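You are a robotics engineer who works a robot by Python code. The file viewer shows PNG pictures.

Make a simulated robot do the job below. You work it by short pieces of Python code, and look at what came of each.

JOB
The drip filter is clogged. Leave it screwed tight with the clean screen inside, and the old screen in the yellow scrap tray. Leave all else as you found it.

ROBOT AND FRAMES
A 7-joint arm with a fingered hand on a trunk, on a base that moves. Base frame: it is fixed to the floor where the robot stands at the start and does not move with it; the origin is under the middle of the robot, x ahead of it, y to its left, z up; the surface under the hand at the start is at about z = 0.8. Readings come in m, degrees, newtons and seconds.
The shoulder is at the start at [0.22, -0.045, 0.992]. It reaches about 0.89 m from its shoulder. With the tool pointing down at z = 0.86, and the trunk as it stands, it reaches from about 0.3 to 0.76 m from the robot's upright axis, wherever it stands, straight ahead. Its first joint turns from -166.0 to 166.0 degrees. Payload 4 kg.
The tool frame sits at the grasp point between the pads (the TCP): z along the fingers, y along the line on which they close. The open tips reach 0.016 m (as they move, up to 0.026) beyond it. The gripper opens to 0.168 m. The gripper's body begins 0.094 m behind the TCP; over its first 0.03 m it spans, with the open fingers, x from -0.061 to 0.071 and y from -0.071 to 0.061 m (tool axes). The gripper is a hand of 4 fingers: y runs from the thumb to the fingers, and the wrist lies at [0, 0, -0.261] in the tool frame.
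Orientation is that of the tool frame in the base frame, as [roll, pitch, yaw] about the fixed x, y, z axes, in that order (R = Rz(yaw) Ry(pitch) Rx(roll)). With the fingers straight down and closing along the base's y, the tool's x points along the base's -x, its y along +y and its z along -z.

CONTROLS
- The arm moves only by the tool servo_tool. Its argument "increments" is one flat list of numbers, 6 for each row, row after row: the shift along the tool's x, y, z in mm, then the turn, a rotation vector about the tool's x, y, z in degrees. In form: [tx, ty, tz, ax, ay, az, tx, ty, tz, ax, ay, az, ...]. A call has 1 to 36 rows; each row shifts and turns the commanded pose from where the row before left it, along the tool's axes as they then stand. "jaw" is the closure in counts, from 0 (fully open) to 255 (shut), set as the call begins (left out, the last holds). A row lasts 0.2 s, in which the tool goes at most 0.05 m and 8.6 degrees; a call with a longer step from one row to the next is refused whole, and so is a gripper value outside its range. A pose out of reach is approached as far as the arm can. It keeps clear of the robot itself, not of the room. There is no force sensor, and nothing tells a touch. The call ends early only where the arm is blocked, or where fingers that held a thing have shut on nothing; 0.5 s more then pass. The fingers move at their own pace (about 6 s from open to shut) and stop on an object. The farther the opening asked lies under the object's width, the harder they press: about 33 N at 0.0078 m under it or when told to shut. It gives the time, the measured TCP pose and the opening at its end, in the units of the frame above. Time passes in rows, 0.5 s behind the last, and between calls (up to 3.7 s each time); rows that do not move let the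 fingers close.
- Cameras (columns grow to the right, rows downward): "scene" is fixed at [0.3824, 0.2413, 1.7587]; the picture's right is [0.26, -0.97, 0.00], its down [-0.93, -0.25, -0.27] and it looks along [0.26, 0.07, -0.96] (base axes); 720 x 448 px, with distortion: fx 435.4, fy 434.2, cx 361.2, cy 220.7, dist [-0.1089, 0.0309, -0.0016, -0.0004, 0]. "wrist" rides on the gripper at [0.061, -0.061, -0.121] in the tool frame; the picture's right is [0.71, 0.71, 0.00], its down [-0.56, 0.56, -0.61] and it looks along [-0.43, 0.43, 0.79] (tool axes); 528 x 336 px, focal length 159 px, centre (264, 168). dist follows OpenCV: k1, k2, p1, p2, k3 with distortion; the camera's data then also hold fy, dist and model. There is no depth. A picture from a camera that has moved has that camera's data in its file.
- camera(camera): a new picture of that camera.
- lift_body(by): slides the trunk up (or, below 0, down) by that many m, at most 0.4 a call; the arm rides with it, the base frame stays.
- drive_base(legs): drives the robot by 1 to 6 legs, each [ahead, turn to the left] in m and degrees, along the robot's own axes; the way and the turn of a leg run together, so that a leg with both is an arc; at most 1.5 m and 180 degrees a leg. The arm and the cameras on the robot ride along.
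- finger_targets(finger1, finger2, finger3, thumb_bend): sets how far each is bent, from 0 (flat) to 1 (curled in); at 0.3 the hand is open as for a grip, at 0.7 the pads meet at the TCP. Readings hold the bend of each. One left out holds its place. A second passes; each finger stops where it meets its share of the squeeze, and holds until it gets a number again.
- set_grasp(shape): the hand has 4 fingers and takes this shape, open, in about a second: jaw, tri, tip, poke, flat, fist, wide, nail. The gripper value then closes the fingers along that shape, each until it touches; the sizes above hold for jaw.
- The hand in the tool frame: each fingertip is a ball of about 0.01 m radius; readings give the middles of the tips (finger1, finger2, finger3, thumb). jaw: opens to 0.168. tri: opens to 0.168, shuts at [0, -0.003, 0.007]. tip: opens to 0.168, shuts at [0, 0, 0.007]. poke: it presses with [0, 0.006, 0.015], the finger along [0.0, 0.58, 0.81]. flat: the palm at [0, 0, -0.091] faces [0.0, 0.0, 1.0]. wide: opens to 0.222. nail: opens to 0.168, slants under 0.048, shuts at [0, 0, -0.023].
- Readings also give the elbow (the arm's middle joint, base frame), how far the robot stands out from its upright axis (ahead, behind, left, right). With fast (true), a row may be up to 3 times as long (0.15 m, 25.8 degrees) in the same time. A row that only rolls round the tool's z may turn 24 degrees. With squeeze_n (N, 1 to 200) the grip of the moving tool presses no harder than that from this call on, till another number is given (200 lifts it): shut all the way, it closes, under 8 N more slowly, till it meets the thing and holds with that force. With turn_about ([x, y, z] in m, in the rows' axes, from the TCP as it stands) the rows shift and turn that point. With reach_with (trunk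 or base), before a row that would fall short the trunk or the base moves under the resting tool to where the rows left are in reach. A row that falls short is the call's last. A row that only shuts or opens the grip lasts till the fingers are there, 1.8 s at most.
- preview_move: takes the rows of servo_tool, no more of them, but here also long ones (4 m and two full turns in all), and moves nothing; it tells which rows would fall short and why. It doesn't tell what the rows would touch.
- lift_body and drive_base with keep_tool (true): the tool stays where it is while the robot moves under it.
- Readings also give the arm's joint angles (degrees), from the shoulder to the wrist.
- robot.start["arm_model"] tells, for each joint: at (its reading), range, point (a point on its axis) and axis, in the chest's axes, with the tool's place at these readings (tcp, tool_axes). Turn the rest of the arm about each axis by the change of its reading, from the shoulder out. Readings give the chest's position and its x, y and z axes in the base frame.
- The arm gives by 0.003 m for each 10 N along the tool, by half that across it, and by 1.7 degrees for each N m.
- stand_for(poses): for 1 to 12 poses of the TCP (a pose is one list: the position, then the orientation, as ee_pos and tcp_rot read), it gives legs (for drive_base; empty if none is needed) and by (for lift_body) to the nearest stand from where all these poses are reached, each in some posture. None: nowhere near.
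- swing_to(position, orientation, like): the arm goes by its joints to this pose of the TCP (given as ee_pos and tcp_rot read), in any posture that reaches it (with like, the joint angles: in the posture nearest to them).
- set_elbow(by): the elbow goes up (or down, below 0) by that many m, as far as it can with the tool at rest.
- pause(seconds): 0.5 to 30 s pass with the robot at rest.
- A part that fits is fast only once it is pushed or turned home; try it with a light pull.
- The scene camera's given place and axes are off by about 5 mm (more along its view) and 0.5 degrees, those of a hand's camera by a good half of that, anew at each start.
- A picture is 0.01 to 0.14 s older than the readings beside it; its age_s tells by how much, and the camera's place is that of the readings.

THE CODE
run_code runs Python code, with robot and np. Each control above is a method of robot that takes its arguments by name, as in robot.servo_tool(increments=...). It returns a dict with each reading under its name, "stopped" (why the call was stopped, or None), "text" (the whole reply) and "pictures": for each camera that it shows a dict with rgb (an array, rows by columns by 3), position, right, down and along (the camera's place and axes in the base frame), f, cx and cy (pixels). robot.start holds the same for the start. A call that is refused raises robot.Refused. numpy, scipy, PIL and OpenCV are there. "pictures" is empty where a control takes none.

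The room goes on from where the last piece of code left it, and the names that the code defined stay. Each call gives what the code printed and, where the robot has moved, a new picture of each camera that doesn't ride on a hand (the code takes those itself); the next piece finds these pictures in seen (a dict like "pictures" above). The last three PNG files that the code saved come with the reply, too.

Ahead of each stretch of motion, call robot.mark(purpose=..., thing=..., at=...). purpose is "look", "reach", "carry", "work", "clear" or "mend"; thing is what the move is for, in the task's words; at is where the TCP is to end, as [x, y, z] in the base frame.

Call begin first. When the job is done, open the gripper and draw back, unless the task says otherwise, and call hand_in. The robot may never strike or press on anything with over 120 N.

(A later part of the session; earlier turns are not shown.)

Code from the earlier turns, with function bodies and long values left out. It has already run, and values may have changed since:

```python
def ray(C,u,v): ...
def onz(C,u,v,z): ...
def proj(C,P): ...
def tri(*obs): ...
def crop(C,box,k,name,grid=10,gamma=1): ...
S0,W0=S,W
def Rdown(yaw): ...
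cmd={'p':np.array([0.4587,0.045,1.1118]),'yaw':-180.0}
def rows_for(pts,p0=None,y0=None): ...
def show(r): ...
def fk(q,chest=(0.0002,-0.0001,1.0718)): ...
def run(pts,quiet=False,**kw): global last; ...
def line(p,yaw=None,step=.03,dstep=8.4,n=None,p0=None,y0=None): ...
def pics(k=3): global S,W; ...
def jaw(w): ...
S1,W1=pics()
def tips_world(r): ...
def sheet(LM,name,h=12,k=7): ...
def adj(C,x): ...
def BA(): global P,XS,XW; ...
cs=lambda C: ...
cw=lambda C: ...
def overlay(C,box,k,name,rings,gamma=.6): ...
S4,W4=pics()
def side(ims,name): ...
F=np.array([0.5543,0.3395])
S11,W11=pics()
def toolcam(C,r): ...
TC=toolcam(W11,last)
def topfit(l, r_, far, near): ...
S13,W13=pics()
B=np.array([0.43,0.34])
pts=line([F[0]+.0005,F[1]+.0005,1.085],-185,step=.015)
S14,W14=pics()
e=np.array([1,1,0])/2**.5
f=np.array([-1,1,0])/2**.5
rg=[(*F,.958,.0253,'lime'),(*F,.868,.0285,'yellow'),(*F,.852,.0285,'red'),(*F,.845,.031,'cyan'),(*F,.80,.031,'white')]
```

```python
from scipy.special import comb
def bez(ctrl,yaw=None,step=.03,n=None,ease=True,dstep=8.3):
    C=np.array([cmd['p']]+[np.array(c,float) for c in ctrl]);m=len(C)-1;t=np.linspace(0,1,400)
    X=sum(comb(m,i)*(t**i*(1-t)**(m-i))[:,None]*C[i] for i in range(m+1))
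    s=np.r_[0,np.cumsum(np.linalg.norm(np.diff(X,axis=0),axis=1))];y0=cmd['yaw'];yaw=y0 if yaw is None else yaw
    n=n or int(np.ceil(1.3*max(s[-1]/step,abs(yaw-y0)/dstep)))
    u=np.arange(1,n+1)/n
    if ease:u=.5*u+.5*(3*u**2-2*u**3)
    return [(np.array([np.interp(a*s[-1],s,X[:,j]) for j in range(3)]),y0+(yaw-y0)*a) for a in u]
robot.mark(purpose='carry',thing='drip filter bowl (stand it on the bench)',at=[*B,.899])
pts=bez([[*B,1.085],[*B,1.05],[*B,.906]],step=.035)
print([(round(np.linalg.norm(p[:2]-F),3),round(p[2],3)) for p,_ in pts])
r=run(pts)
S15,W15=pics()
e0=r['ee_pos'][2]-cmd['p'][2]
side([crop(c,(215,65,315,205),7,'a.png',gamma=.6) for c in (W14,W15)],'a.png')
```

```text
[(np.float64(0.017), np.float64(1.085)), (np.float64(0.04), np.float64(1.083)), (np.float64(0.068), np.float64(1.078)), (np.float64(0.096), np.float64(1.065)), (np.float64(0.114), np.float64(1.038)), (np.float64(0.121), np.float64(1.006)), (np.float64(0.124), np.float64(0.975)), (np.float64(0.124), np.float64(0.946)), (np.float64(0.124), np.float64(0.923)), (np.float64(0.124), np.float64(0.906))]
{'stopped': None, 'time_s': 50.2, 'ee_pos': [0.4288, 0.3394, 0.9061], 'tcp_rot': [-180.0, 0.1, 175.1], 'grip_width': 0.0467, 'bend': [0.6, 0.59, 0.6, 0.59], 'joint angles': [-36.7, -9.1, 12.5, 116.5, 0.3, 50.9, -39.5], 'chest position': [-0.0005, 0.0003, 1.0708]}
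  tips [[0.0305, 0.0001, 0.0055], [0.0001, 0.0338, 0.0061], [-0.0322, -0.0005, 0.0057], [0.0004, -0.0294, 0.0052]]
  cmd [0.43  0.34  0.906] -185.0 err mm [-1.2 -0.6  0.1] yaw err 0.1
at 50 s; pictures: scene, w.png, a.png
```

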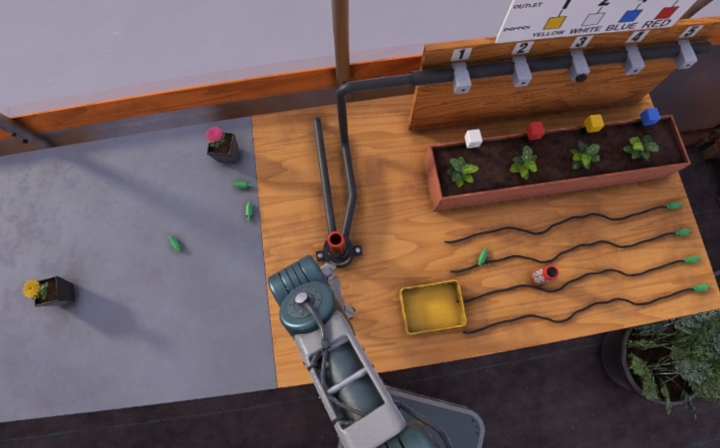

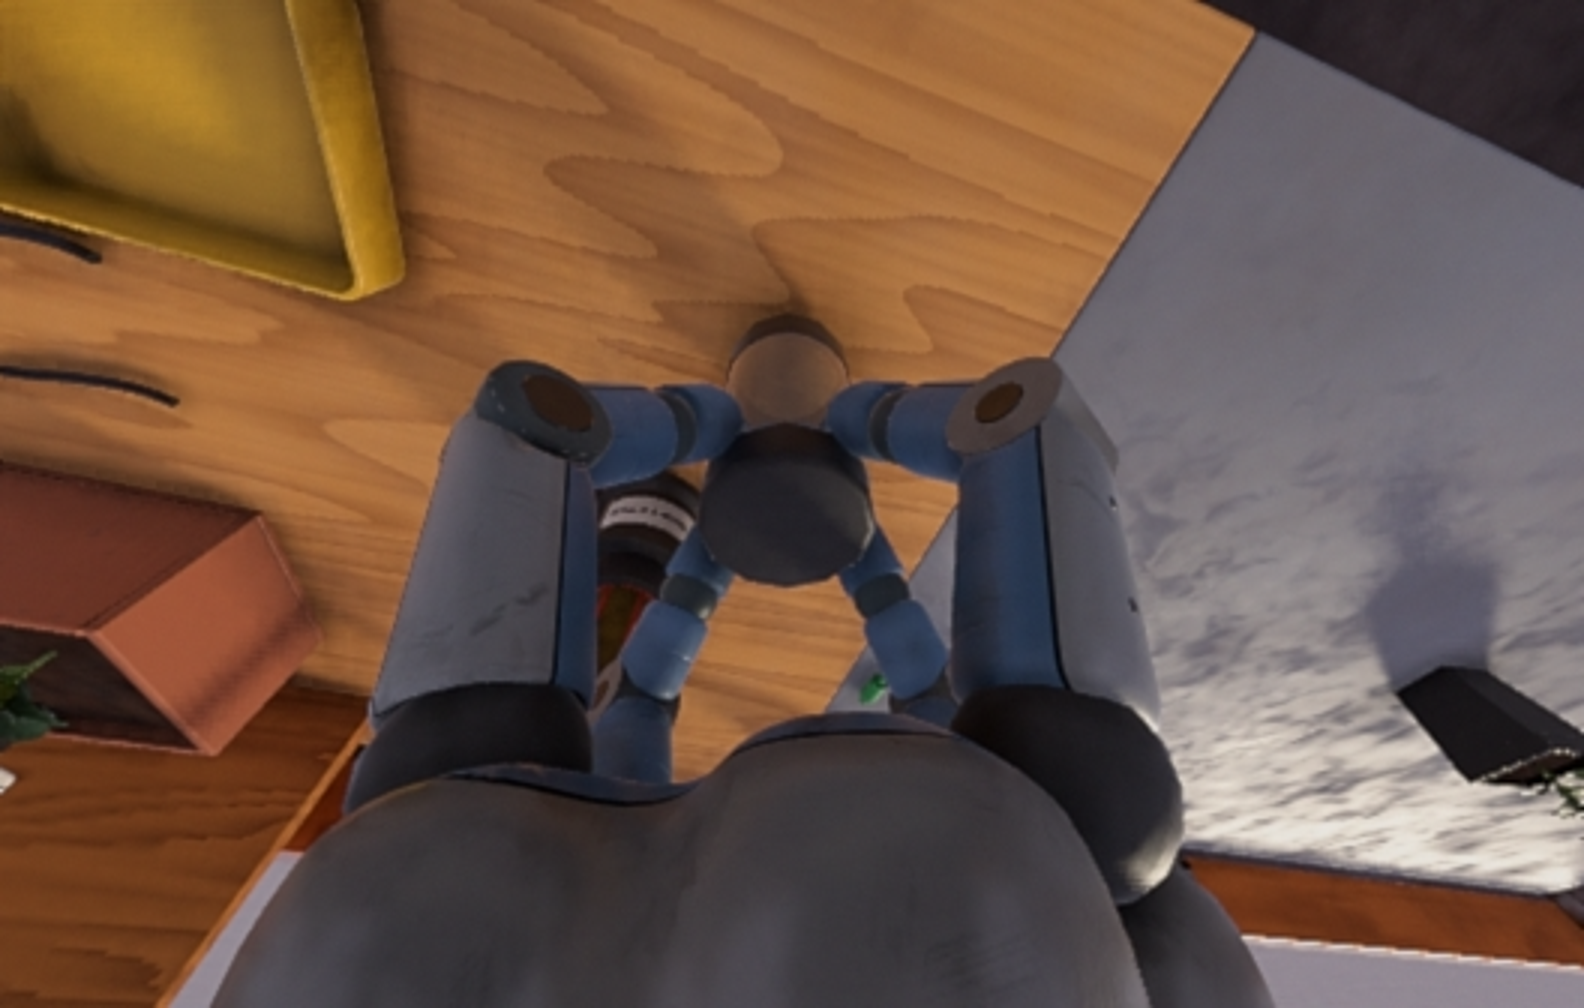

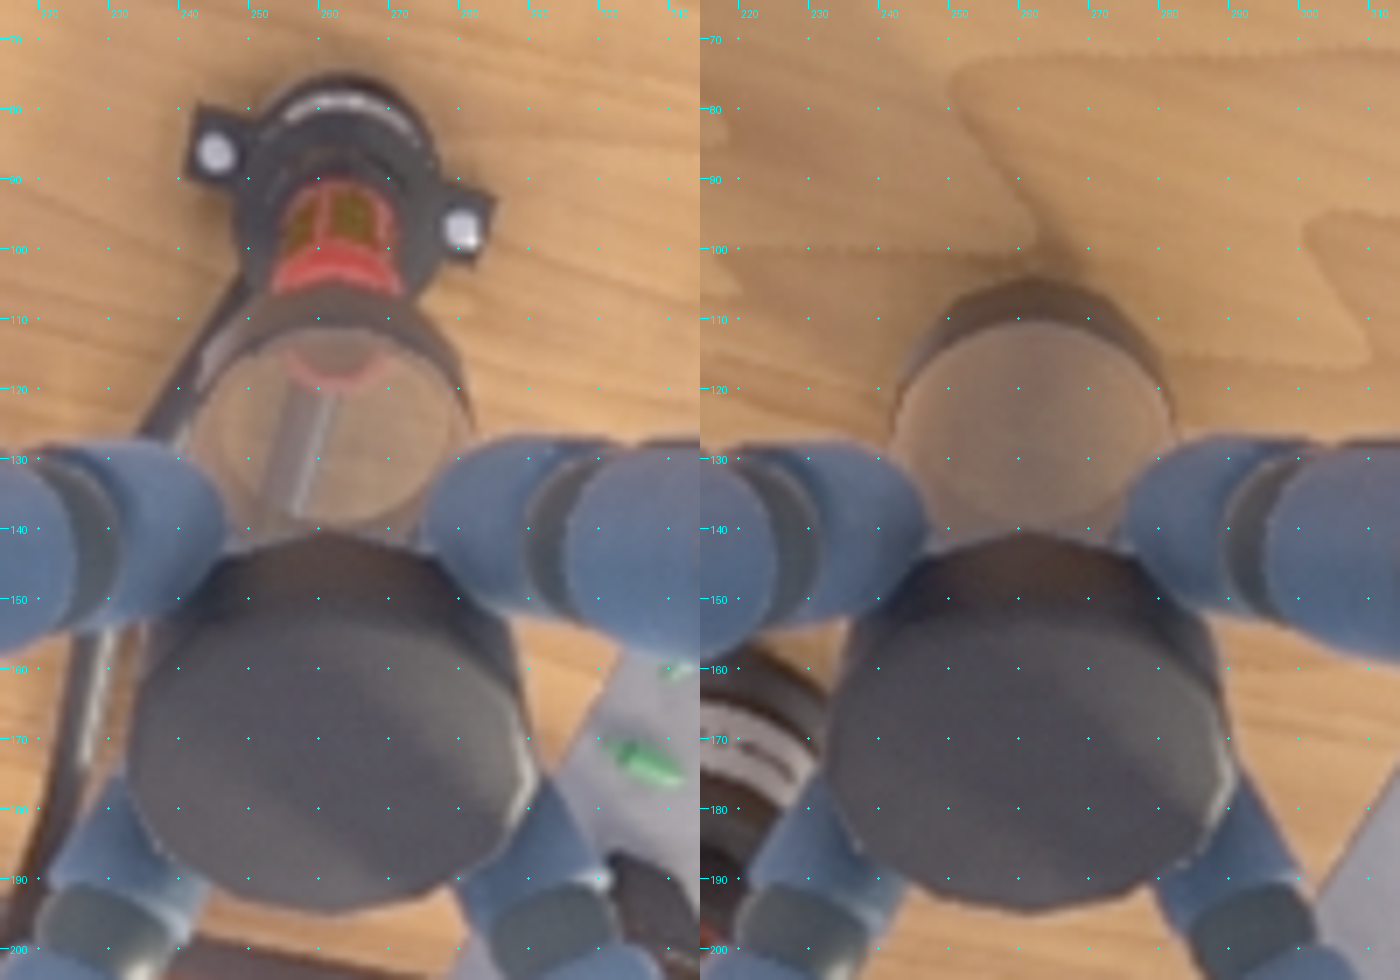

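```python
for z in (.897,.893,.889,.885):
    r=run(line([*B,z],step=.003))
    if r['ee_pos'][2]-z>.0022:break
S16,W16=pics()
side([crop(c,(215,65,315,205),7,'a.png',gamma=.6) for c in (W15,W16)],'a.png')
overlay(cs(S15),(310,222,370,275),16,'b.png',[(*F,.938,.015,'lime'),(*F,.851,.031,'cyan'),(*F,.868,.0215,'yellow')],gamma=.55)
```

```text
{'stopped': None, 'time_s': 51.3, 'ee_pos': [0.4295, 0.3405, 0.8983], 'tcp_rot': [-180.0, 0.1, 175.1], 'grip_width': 0.0468, 'bend': [0.6, 0.59, 0.6, 0.59], 'joint angles': [-36.6, -9.1, 13.6, 117.0, 0.3, 49.3, -39.5], 'chest position': [-0.0007, 0.0002, 1.0708]}
  tips [[0.0305, 0.0001, 0.0055], [0.0001, 0.0338, 0.0061], [-0.0322, -0.0005, 0.0057], [0.0004, -0.0294, 0.0052]]
  cmd [0.43  0.34  0.897] -185.0 err mm [-0.5  0.5  1.3] yaw err 0.1
{'stopped': None, 'time_s': 52.3, 'ee_pos': [0.4308, 0.3387, 0.8947], 'tcp_rot': [179.9, 0.2, 175.1], 'grip_width': 0.0469, 'bend': [0.6, 0.59, 0.6, 0.59], 'joint angles': [-36.4, -9.1, 14.0, 117.3, 0.2, 48.6, -39.7], 'chest position': [-0.0007, 0.0001, 1.0708]}
  tips [[0.0305, 0.0001, 0.0055], [0.0001, 0.0338, 0.0061], [-0.0322, -0.0005, 0.0057], [0.0004, -0.0294, 0.0052]]
  cmd [0.43  0.34  0.893] -185.0 err mm [ 0.8 -1.3  1.7] yaw err 0.1
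{'stopped': None, 'time_s': 53.2, 'ee_pos': [0.4309, 0.3384, 0.8943], 'tcp_rot': [179.7, 0.2, 175.0], 'grip_width': 0.0466, 'bend': [0.6, 0.59, 0.6, 0.59], 'joint angles': [-36.3, -9.1, 14.1, 117.3, 0.1, 48.4, -39.7], 'chest position': [-0.0005, -0.0007, 1.0729]}
  tips [[0.0305, 0.0001, 0.0055], [0.0004, 0.0316, 0.0066], [-0.0322, -0.0005, 0.0057], [0.0004, -0.0294, 0.0052]]
  cmd [0.43  0.34  0.889] -185.0 err mm [ 0.9 -1.6  5.3] yaw err 0.0
at 53 s; pictures: scene, w.png, a.png, b.png
```

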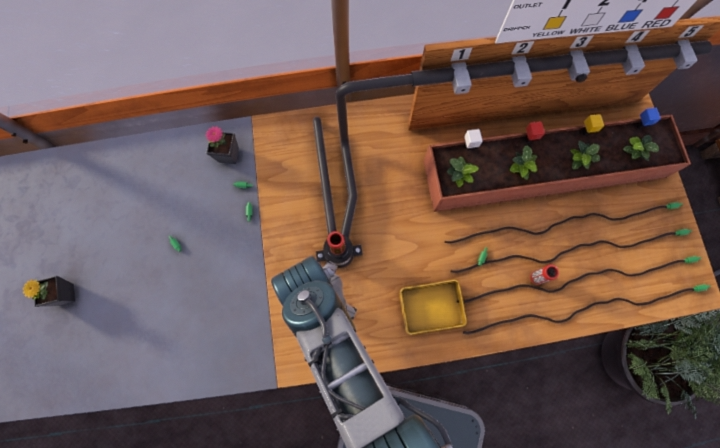

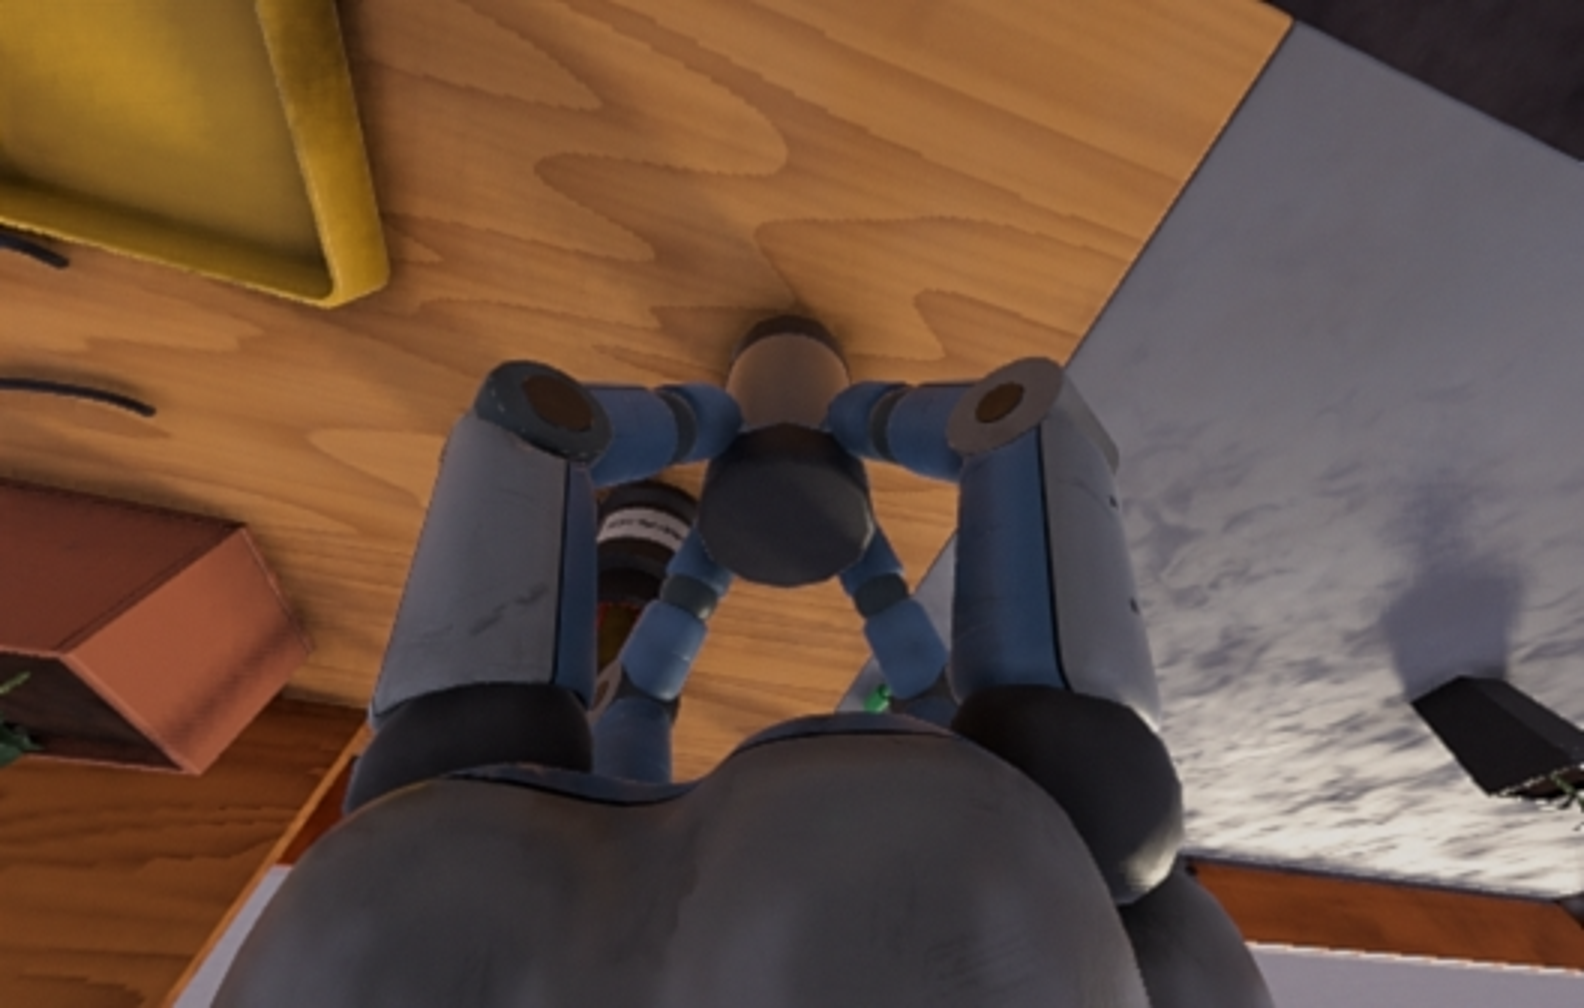

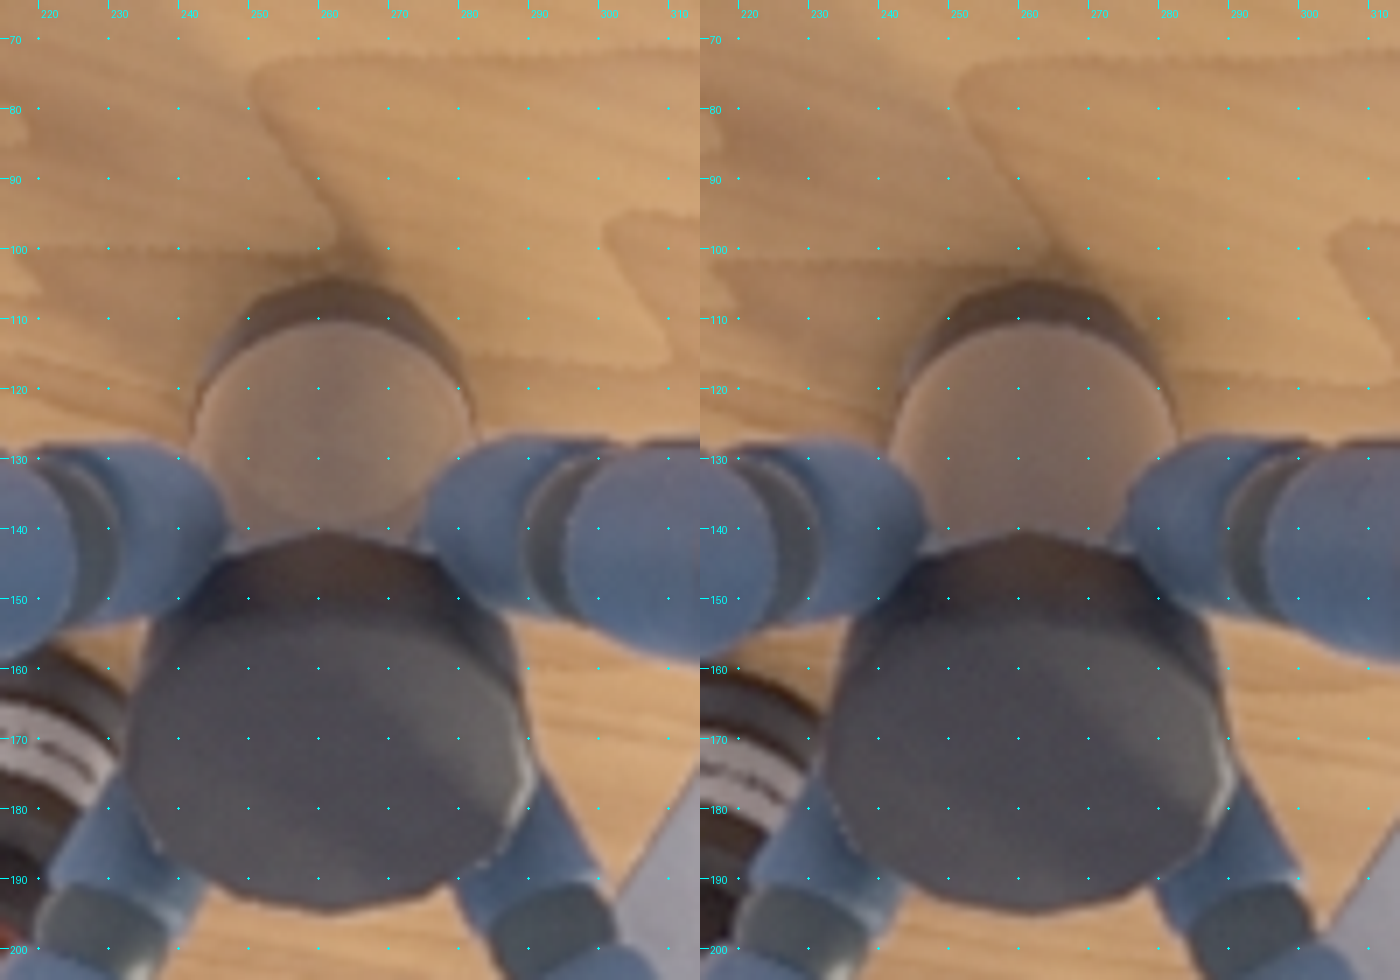

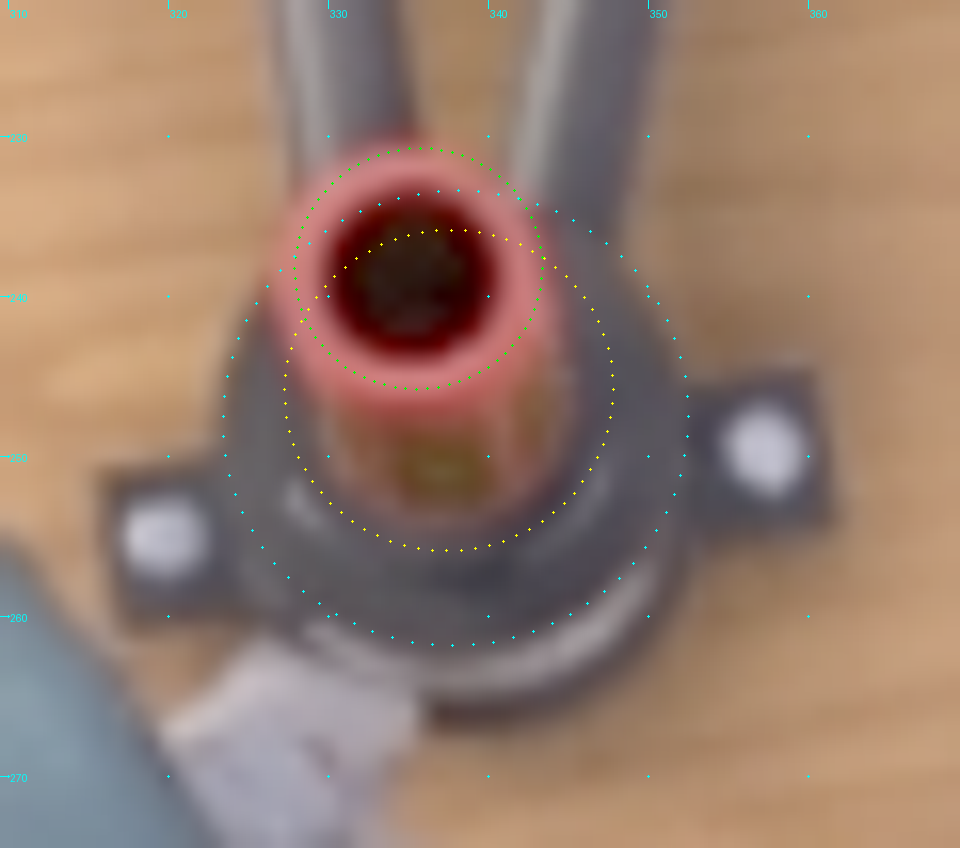

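```python
robot.mark(purpose='clear',thing='drip filter bowl',at=[*B,.925])
p=np.array([*B,.8935])
r=run([(p,-185)]*3+line([*B,.925],p0=p,n=2),jaw=jaw(.068))
S17,W17=pics()
robot.mark(purpose='reach',thing='old screen',at=[*F,.93])
pts=bez([[*B,.985],[*F,1.0],[*F,.962]],step=.035)
print([(round(np.linalg.norm(p[:2]-F),3),round(p[2],3)) for p,_ in pts])
r=run(pts,jaw=jaw(.056))
S18,W18=pics()
side([crop(c,(215,65,315,205),7,'a.png',gamma=.6) for c in (W17,W18)],'a.png')
overlay(cw(W18),(230,80,300,170),12,'b.png',[(*F,.936,.016,'lime'),(*F,.921,.016,'yellow'),(*F,.868,.0215,'yellow')],gamma=.55)
```

```text
{'stopped': None, 'time_s': 54.7, 'ee_pos': [0.4315, 0.3408, 0.9265], 'tcp_rot': [-179.9, 0.2, 175.0], 'grip_width': 0.0697, 'bend': [0.54, 0.54, 0.54, 0.53], 'joint angles': [-36.4, -9.3, 10.6, 114.4, 0.3, 54.9, -39.5], 'chest position': [-0.0002, 0.0009, 1.0717]}
  tips [[0.044, -0.0001, 0.0058], [-0.001, 0.0433, 0.0066], [-0.0436, 0.0003, 0.0071], [0.0, -0.0444, 0.0057]]
  cmd [0.43  0.34  0.925] -185.0 err mm [1.5 0.8 1.5] yaw err 0.0
[(np.float64(0.121), np.float64(0.941)), (np.float64(0.108), np.float64(0.959)), (np.float64(0.084), np.float64(0.973)), (np.float64(0.057), np.float64(0.981)), (np.float64(0.029), np.float64(0.982)), (np.float64(0.007), np.float64(0.975)), (np.float64(0.0), np.float64(0.962))]
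{'stopped': None, 'time_s': 56.6, 'ee_pos': [0.5551, 0.3392, 0.9624], 'tcp_rot': [-179.9, 0.1, 175.0], 'grip_width': 0.0556, 'bend': [0.57, 0.57, 0.57, 0.57], 'joint angles': [-30.4, -5.7, 27.3, 82.7, 0.4, 69.9, -49.3], 'chest position': [-0.0004, 0.0007, 1.0717]}
  tips [[0.0373, 0.0001, 0.0069], [-0.0003, 0.037, 0.0058], [-0.0369, -0.0002, 0.0069], [0.0003, -0.038, 0.007]]
  cmd [0.5543 0.3395 0.962 ] -185.0 err mm [ 0.8 -0.3  0.4] yaw err 0.0
at 57 s; pictures: scene, w.png, a.png, b.png
```

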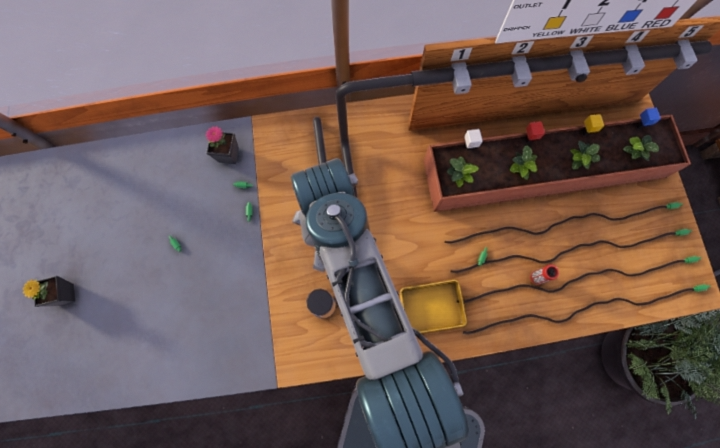

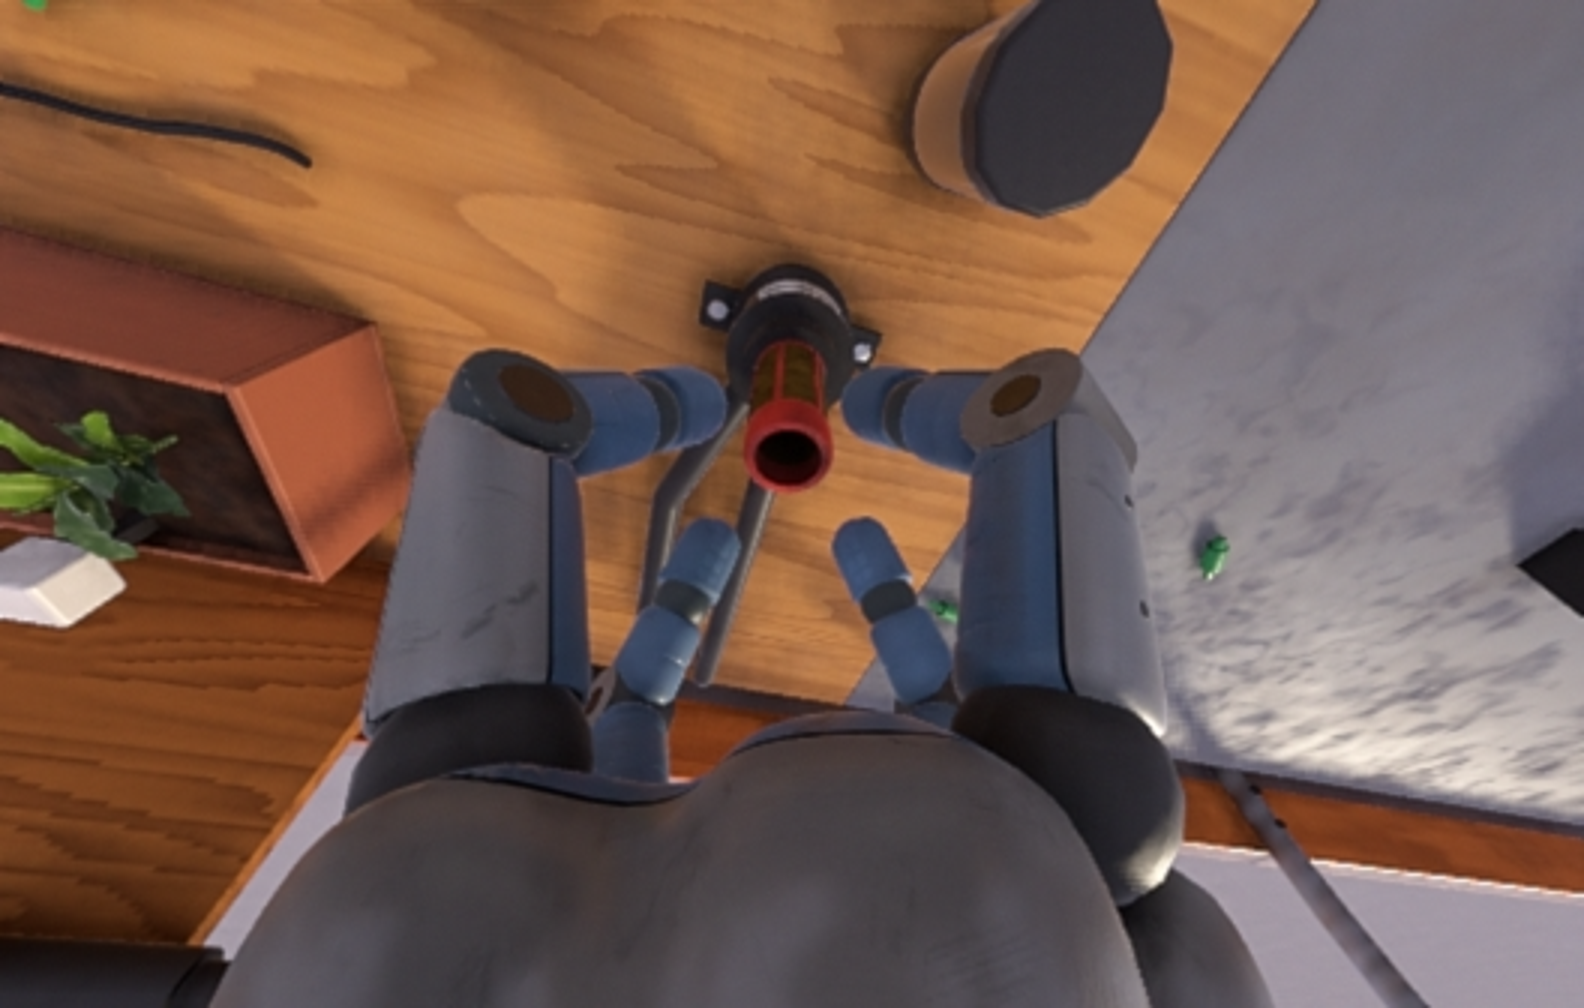

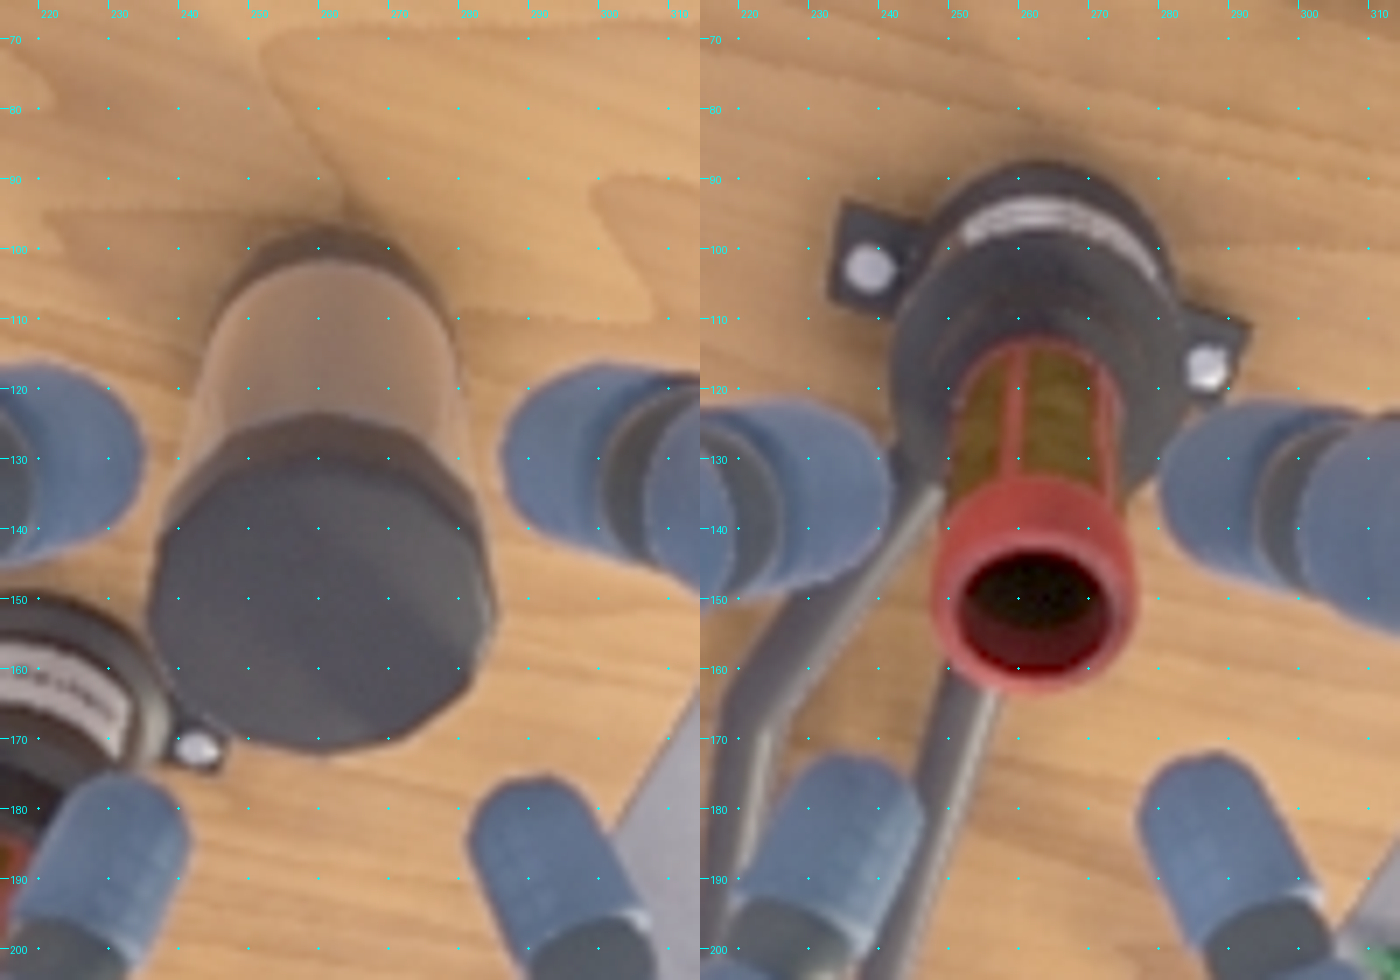

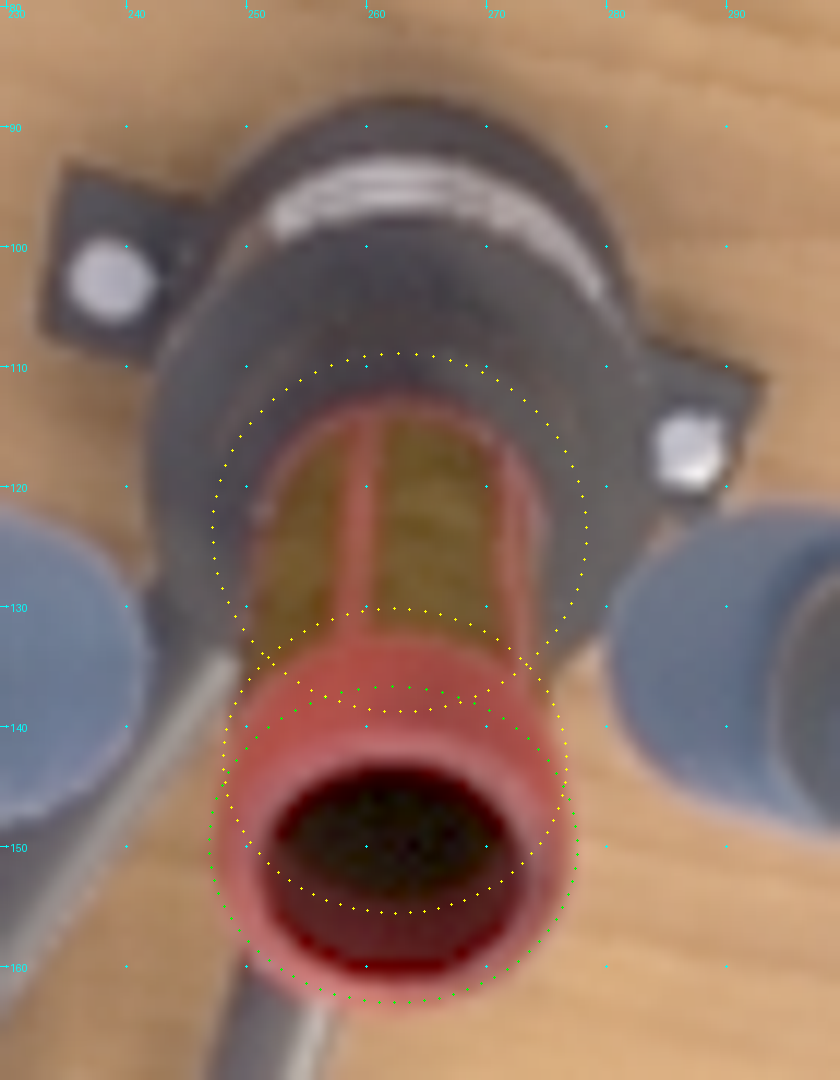

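```python
print(tri((cs(S15),335.1,238.6),(cw(W18),262.2,152.5)))
r=run(line([*F,.935],n=3),jaw=jaw(.046))
S19,W19=pics()
r=run([(cmd['p'].copy(),-185)],jaw=255,squeeze_n=15)
print(tips_world(r).mean(0));r_old=r
S20,W20=pics()
side([crop(c,(215,75,315,215),7,'a.png',gamma=.6) for c in (W19,W20)],'a.png')
```

```text
(array([0.5534, 0.3396, 0.9405]), [np.float64(0.000695978998547497), np.float64(0.0006959789985475468)])
{'stopped': None, 'time_s': 57.7, 'ee_pos': [0.5546, 0.337, 0.9368], 'tcp_rot': [-179.9, 0.1, 175.0], 'grip_width': 0.046, 'bend': [0.58, 0.58, 0.59, 0.59], 'joint angles': [-30.1, -6.0, 28.8, 85.9, 0.4, 65.3, -49.2], 'chest position': [-0.0006, 0.0006, 1.0717]}
  tips [[0.0341, 0.0008, 0.0062], [0.0009, 0.0339, 0.0069], [-0.0326, -0.0006, 0.007], [-0.0003, -0.0329, 0.007]]
  cmd [0.5543 0.3395 0.935 ] -185.0 err mm [ 0.3 -2.5  1.8] yaw err 0.0
{'stopped': None, 'time_s': 59.2, 'ee_pos': [0.5547, 0.3375, 0.9363], 'tcp_rot': [180.0, 0.2, 175.0], 'grip_width': 0.028, 'bend': [0.64, 0.64, 0.64, 0.63], 'joint angles': [-30.1, -6.0, 28.7, 86.1, 0.3, 65.1, -49.1], 'chest position': [-0.0002, 0.0008, 1.0717]}
  tips [[0.0223, -0.0004, 0.0064], [0.001, 0.0233, 0.0058], [-0.0221, -0.0001, 0.0064], [0.0002, -0.0222, 0.0064]]
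  cmd [0.5543 0.3395 0.935 ] -185 err mm [ 0.4 -2.   1.3] yaw err 0.0
[0.5544 0.3377 0.93  ]
at 59 s; pictures: scene, w.png, a.png
```

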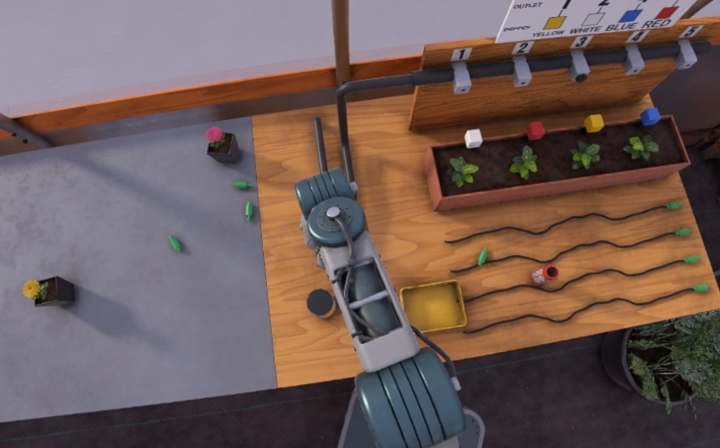

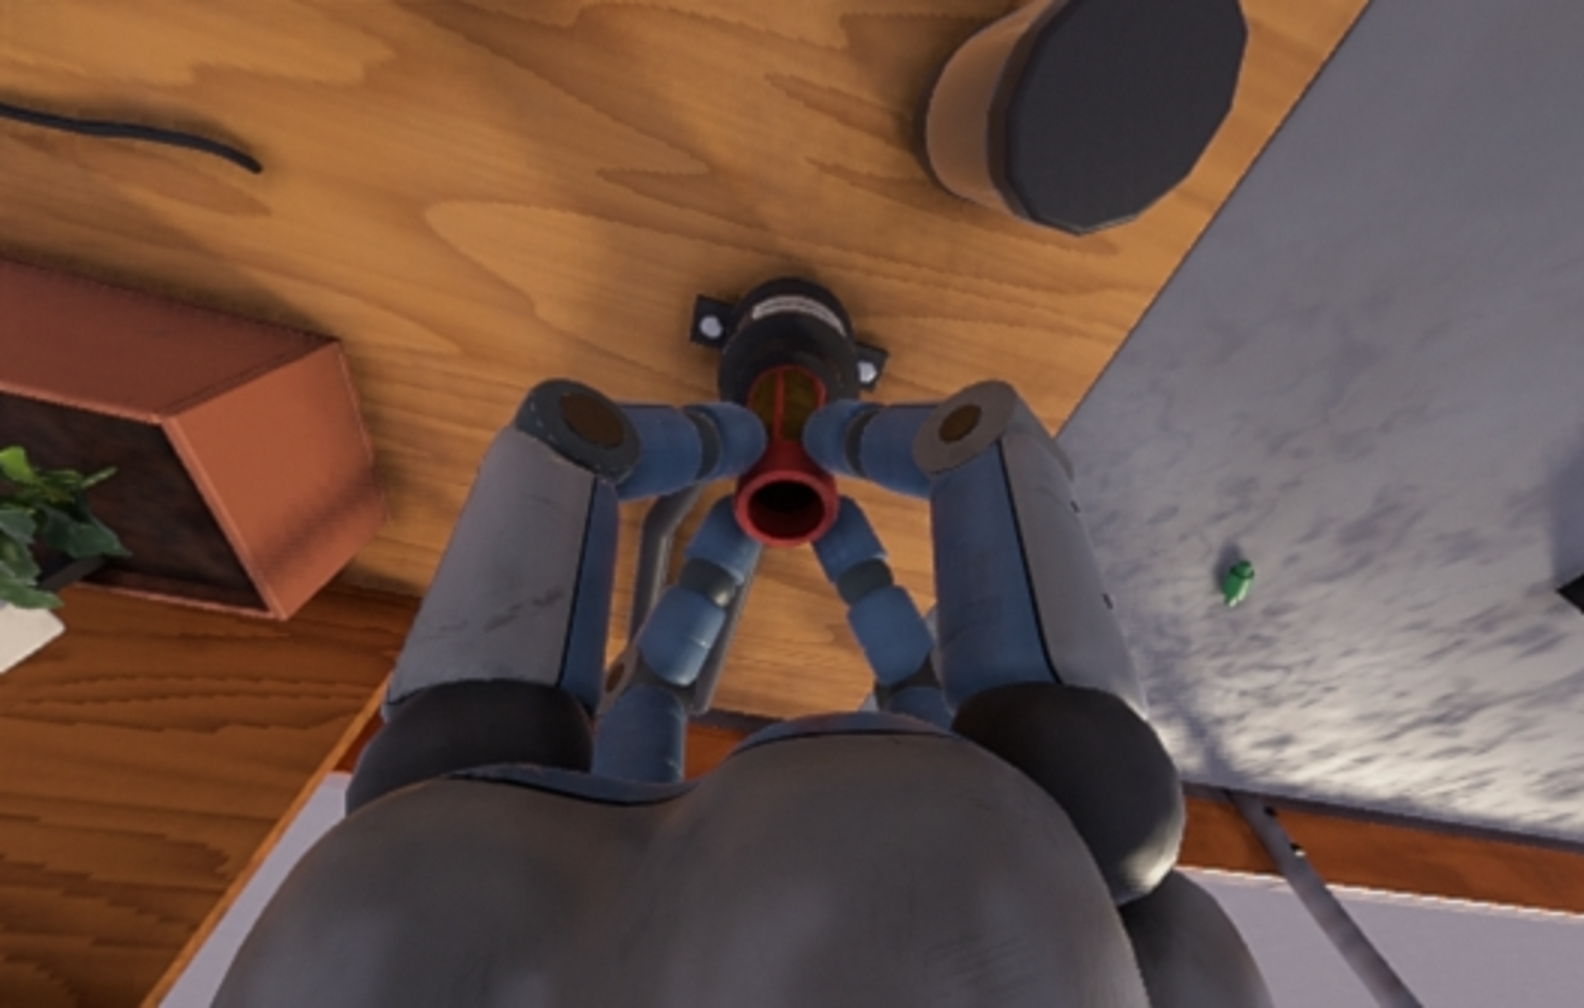

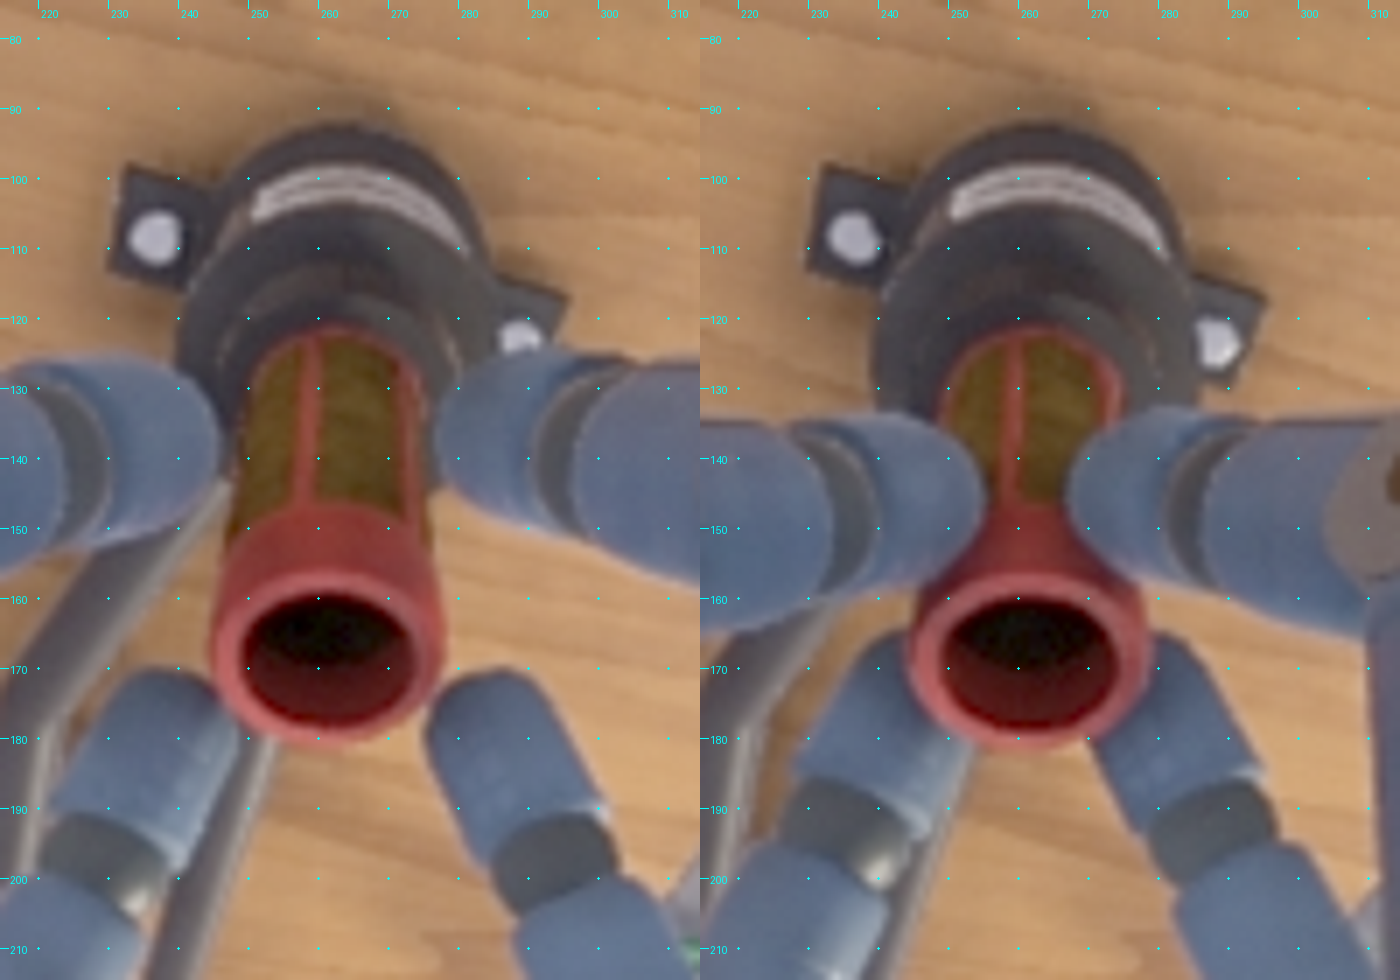

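```python
robot.mark(purpose='carry',thing='old screen (draw it out)',at=[*F,.98])
r=run(line([*F,.940],n=2))
S21,W21=pics()
if r['ee_pos'][2]-cmd['p'][2]>-.001:
    r=run(line([*F,.98],n=4))
S22,W22=pics()
side([crop(c,(215,75,315,215),7,'a.png',gamma=.6) for c in (W21,W22)],'a.png')
C=cs(S1);Cs=cs(S18)
crop(S18,(390,270,480,345),12,'b.png')
```

```text
{'stopped': None, 'time_s': 60.0, 'ee_pos': [0.5549, 0.3397, 0.9412], 'tcp_rot': [-179.9, 0.1, 175.0], 'grip_width': 0.028, 'bend': [0.64, 0.64, 0.64, 0.63], 'joint angles': [-30.2, -6.0, 28.8, 84.9, 0.3, 66.3, -49.0], 'chest position': [-0.0003, 0.0007, 1.0717]}
  tips [[0.0223, -0.0004, 0.0064], [0.001, 0.0233, 0.0058], [-0.0221, -0.0001, 0.0064], [0.0002, -0.0222, 0.0064]]
  cmd [0.5543 0.3395 0.94  ] -185.0 err mm [0.6 0.2 1.2] yaw err 0.0
{'stopped': None, 'time_s': 61.3, 'ee_pos': [0.5556, 0.3389, 0.9825], 'tcp_rot': [-179.9, 0.2, 175.0], 'grip_width': 0.028, 'bend': [0.64, 0.64, 0.64, 0.63], 'joint angles': [-30.2, -6.0, 26.6, 80.0, 0.6, 73.4, -49.4], 'chest position': [-0.0001, 0.0008, 1.0717]}
  tips [[0.0223, -0.0004, 0.0064], [0.001, 0.0233, 0.0058], [-0.0221, -0.0001, 0.0064], [0.0002, -0.0222, 0.0064]]
  cmd [0.5543 0.3395 0.98  ] -185.0 err mm [ 1.3 -0.6  2.5] yaw err 0.0
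at 61 s; pictures: scene, w.png, a.png, b.png
```

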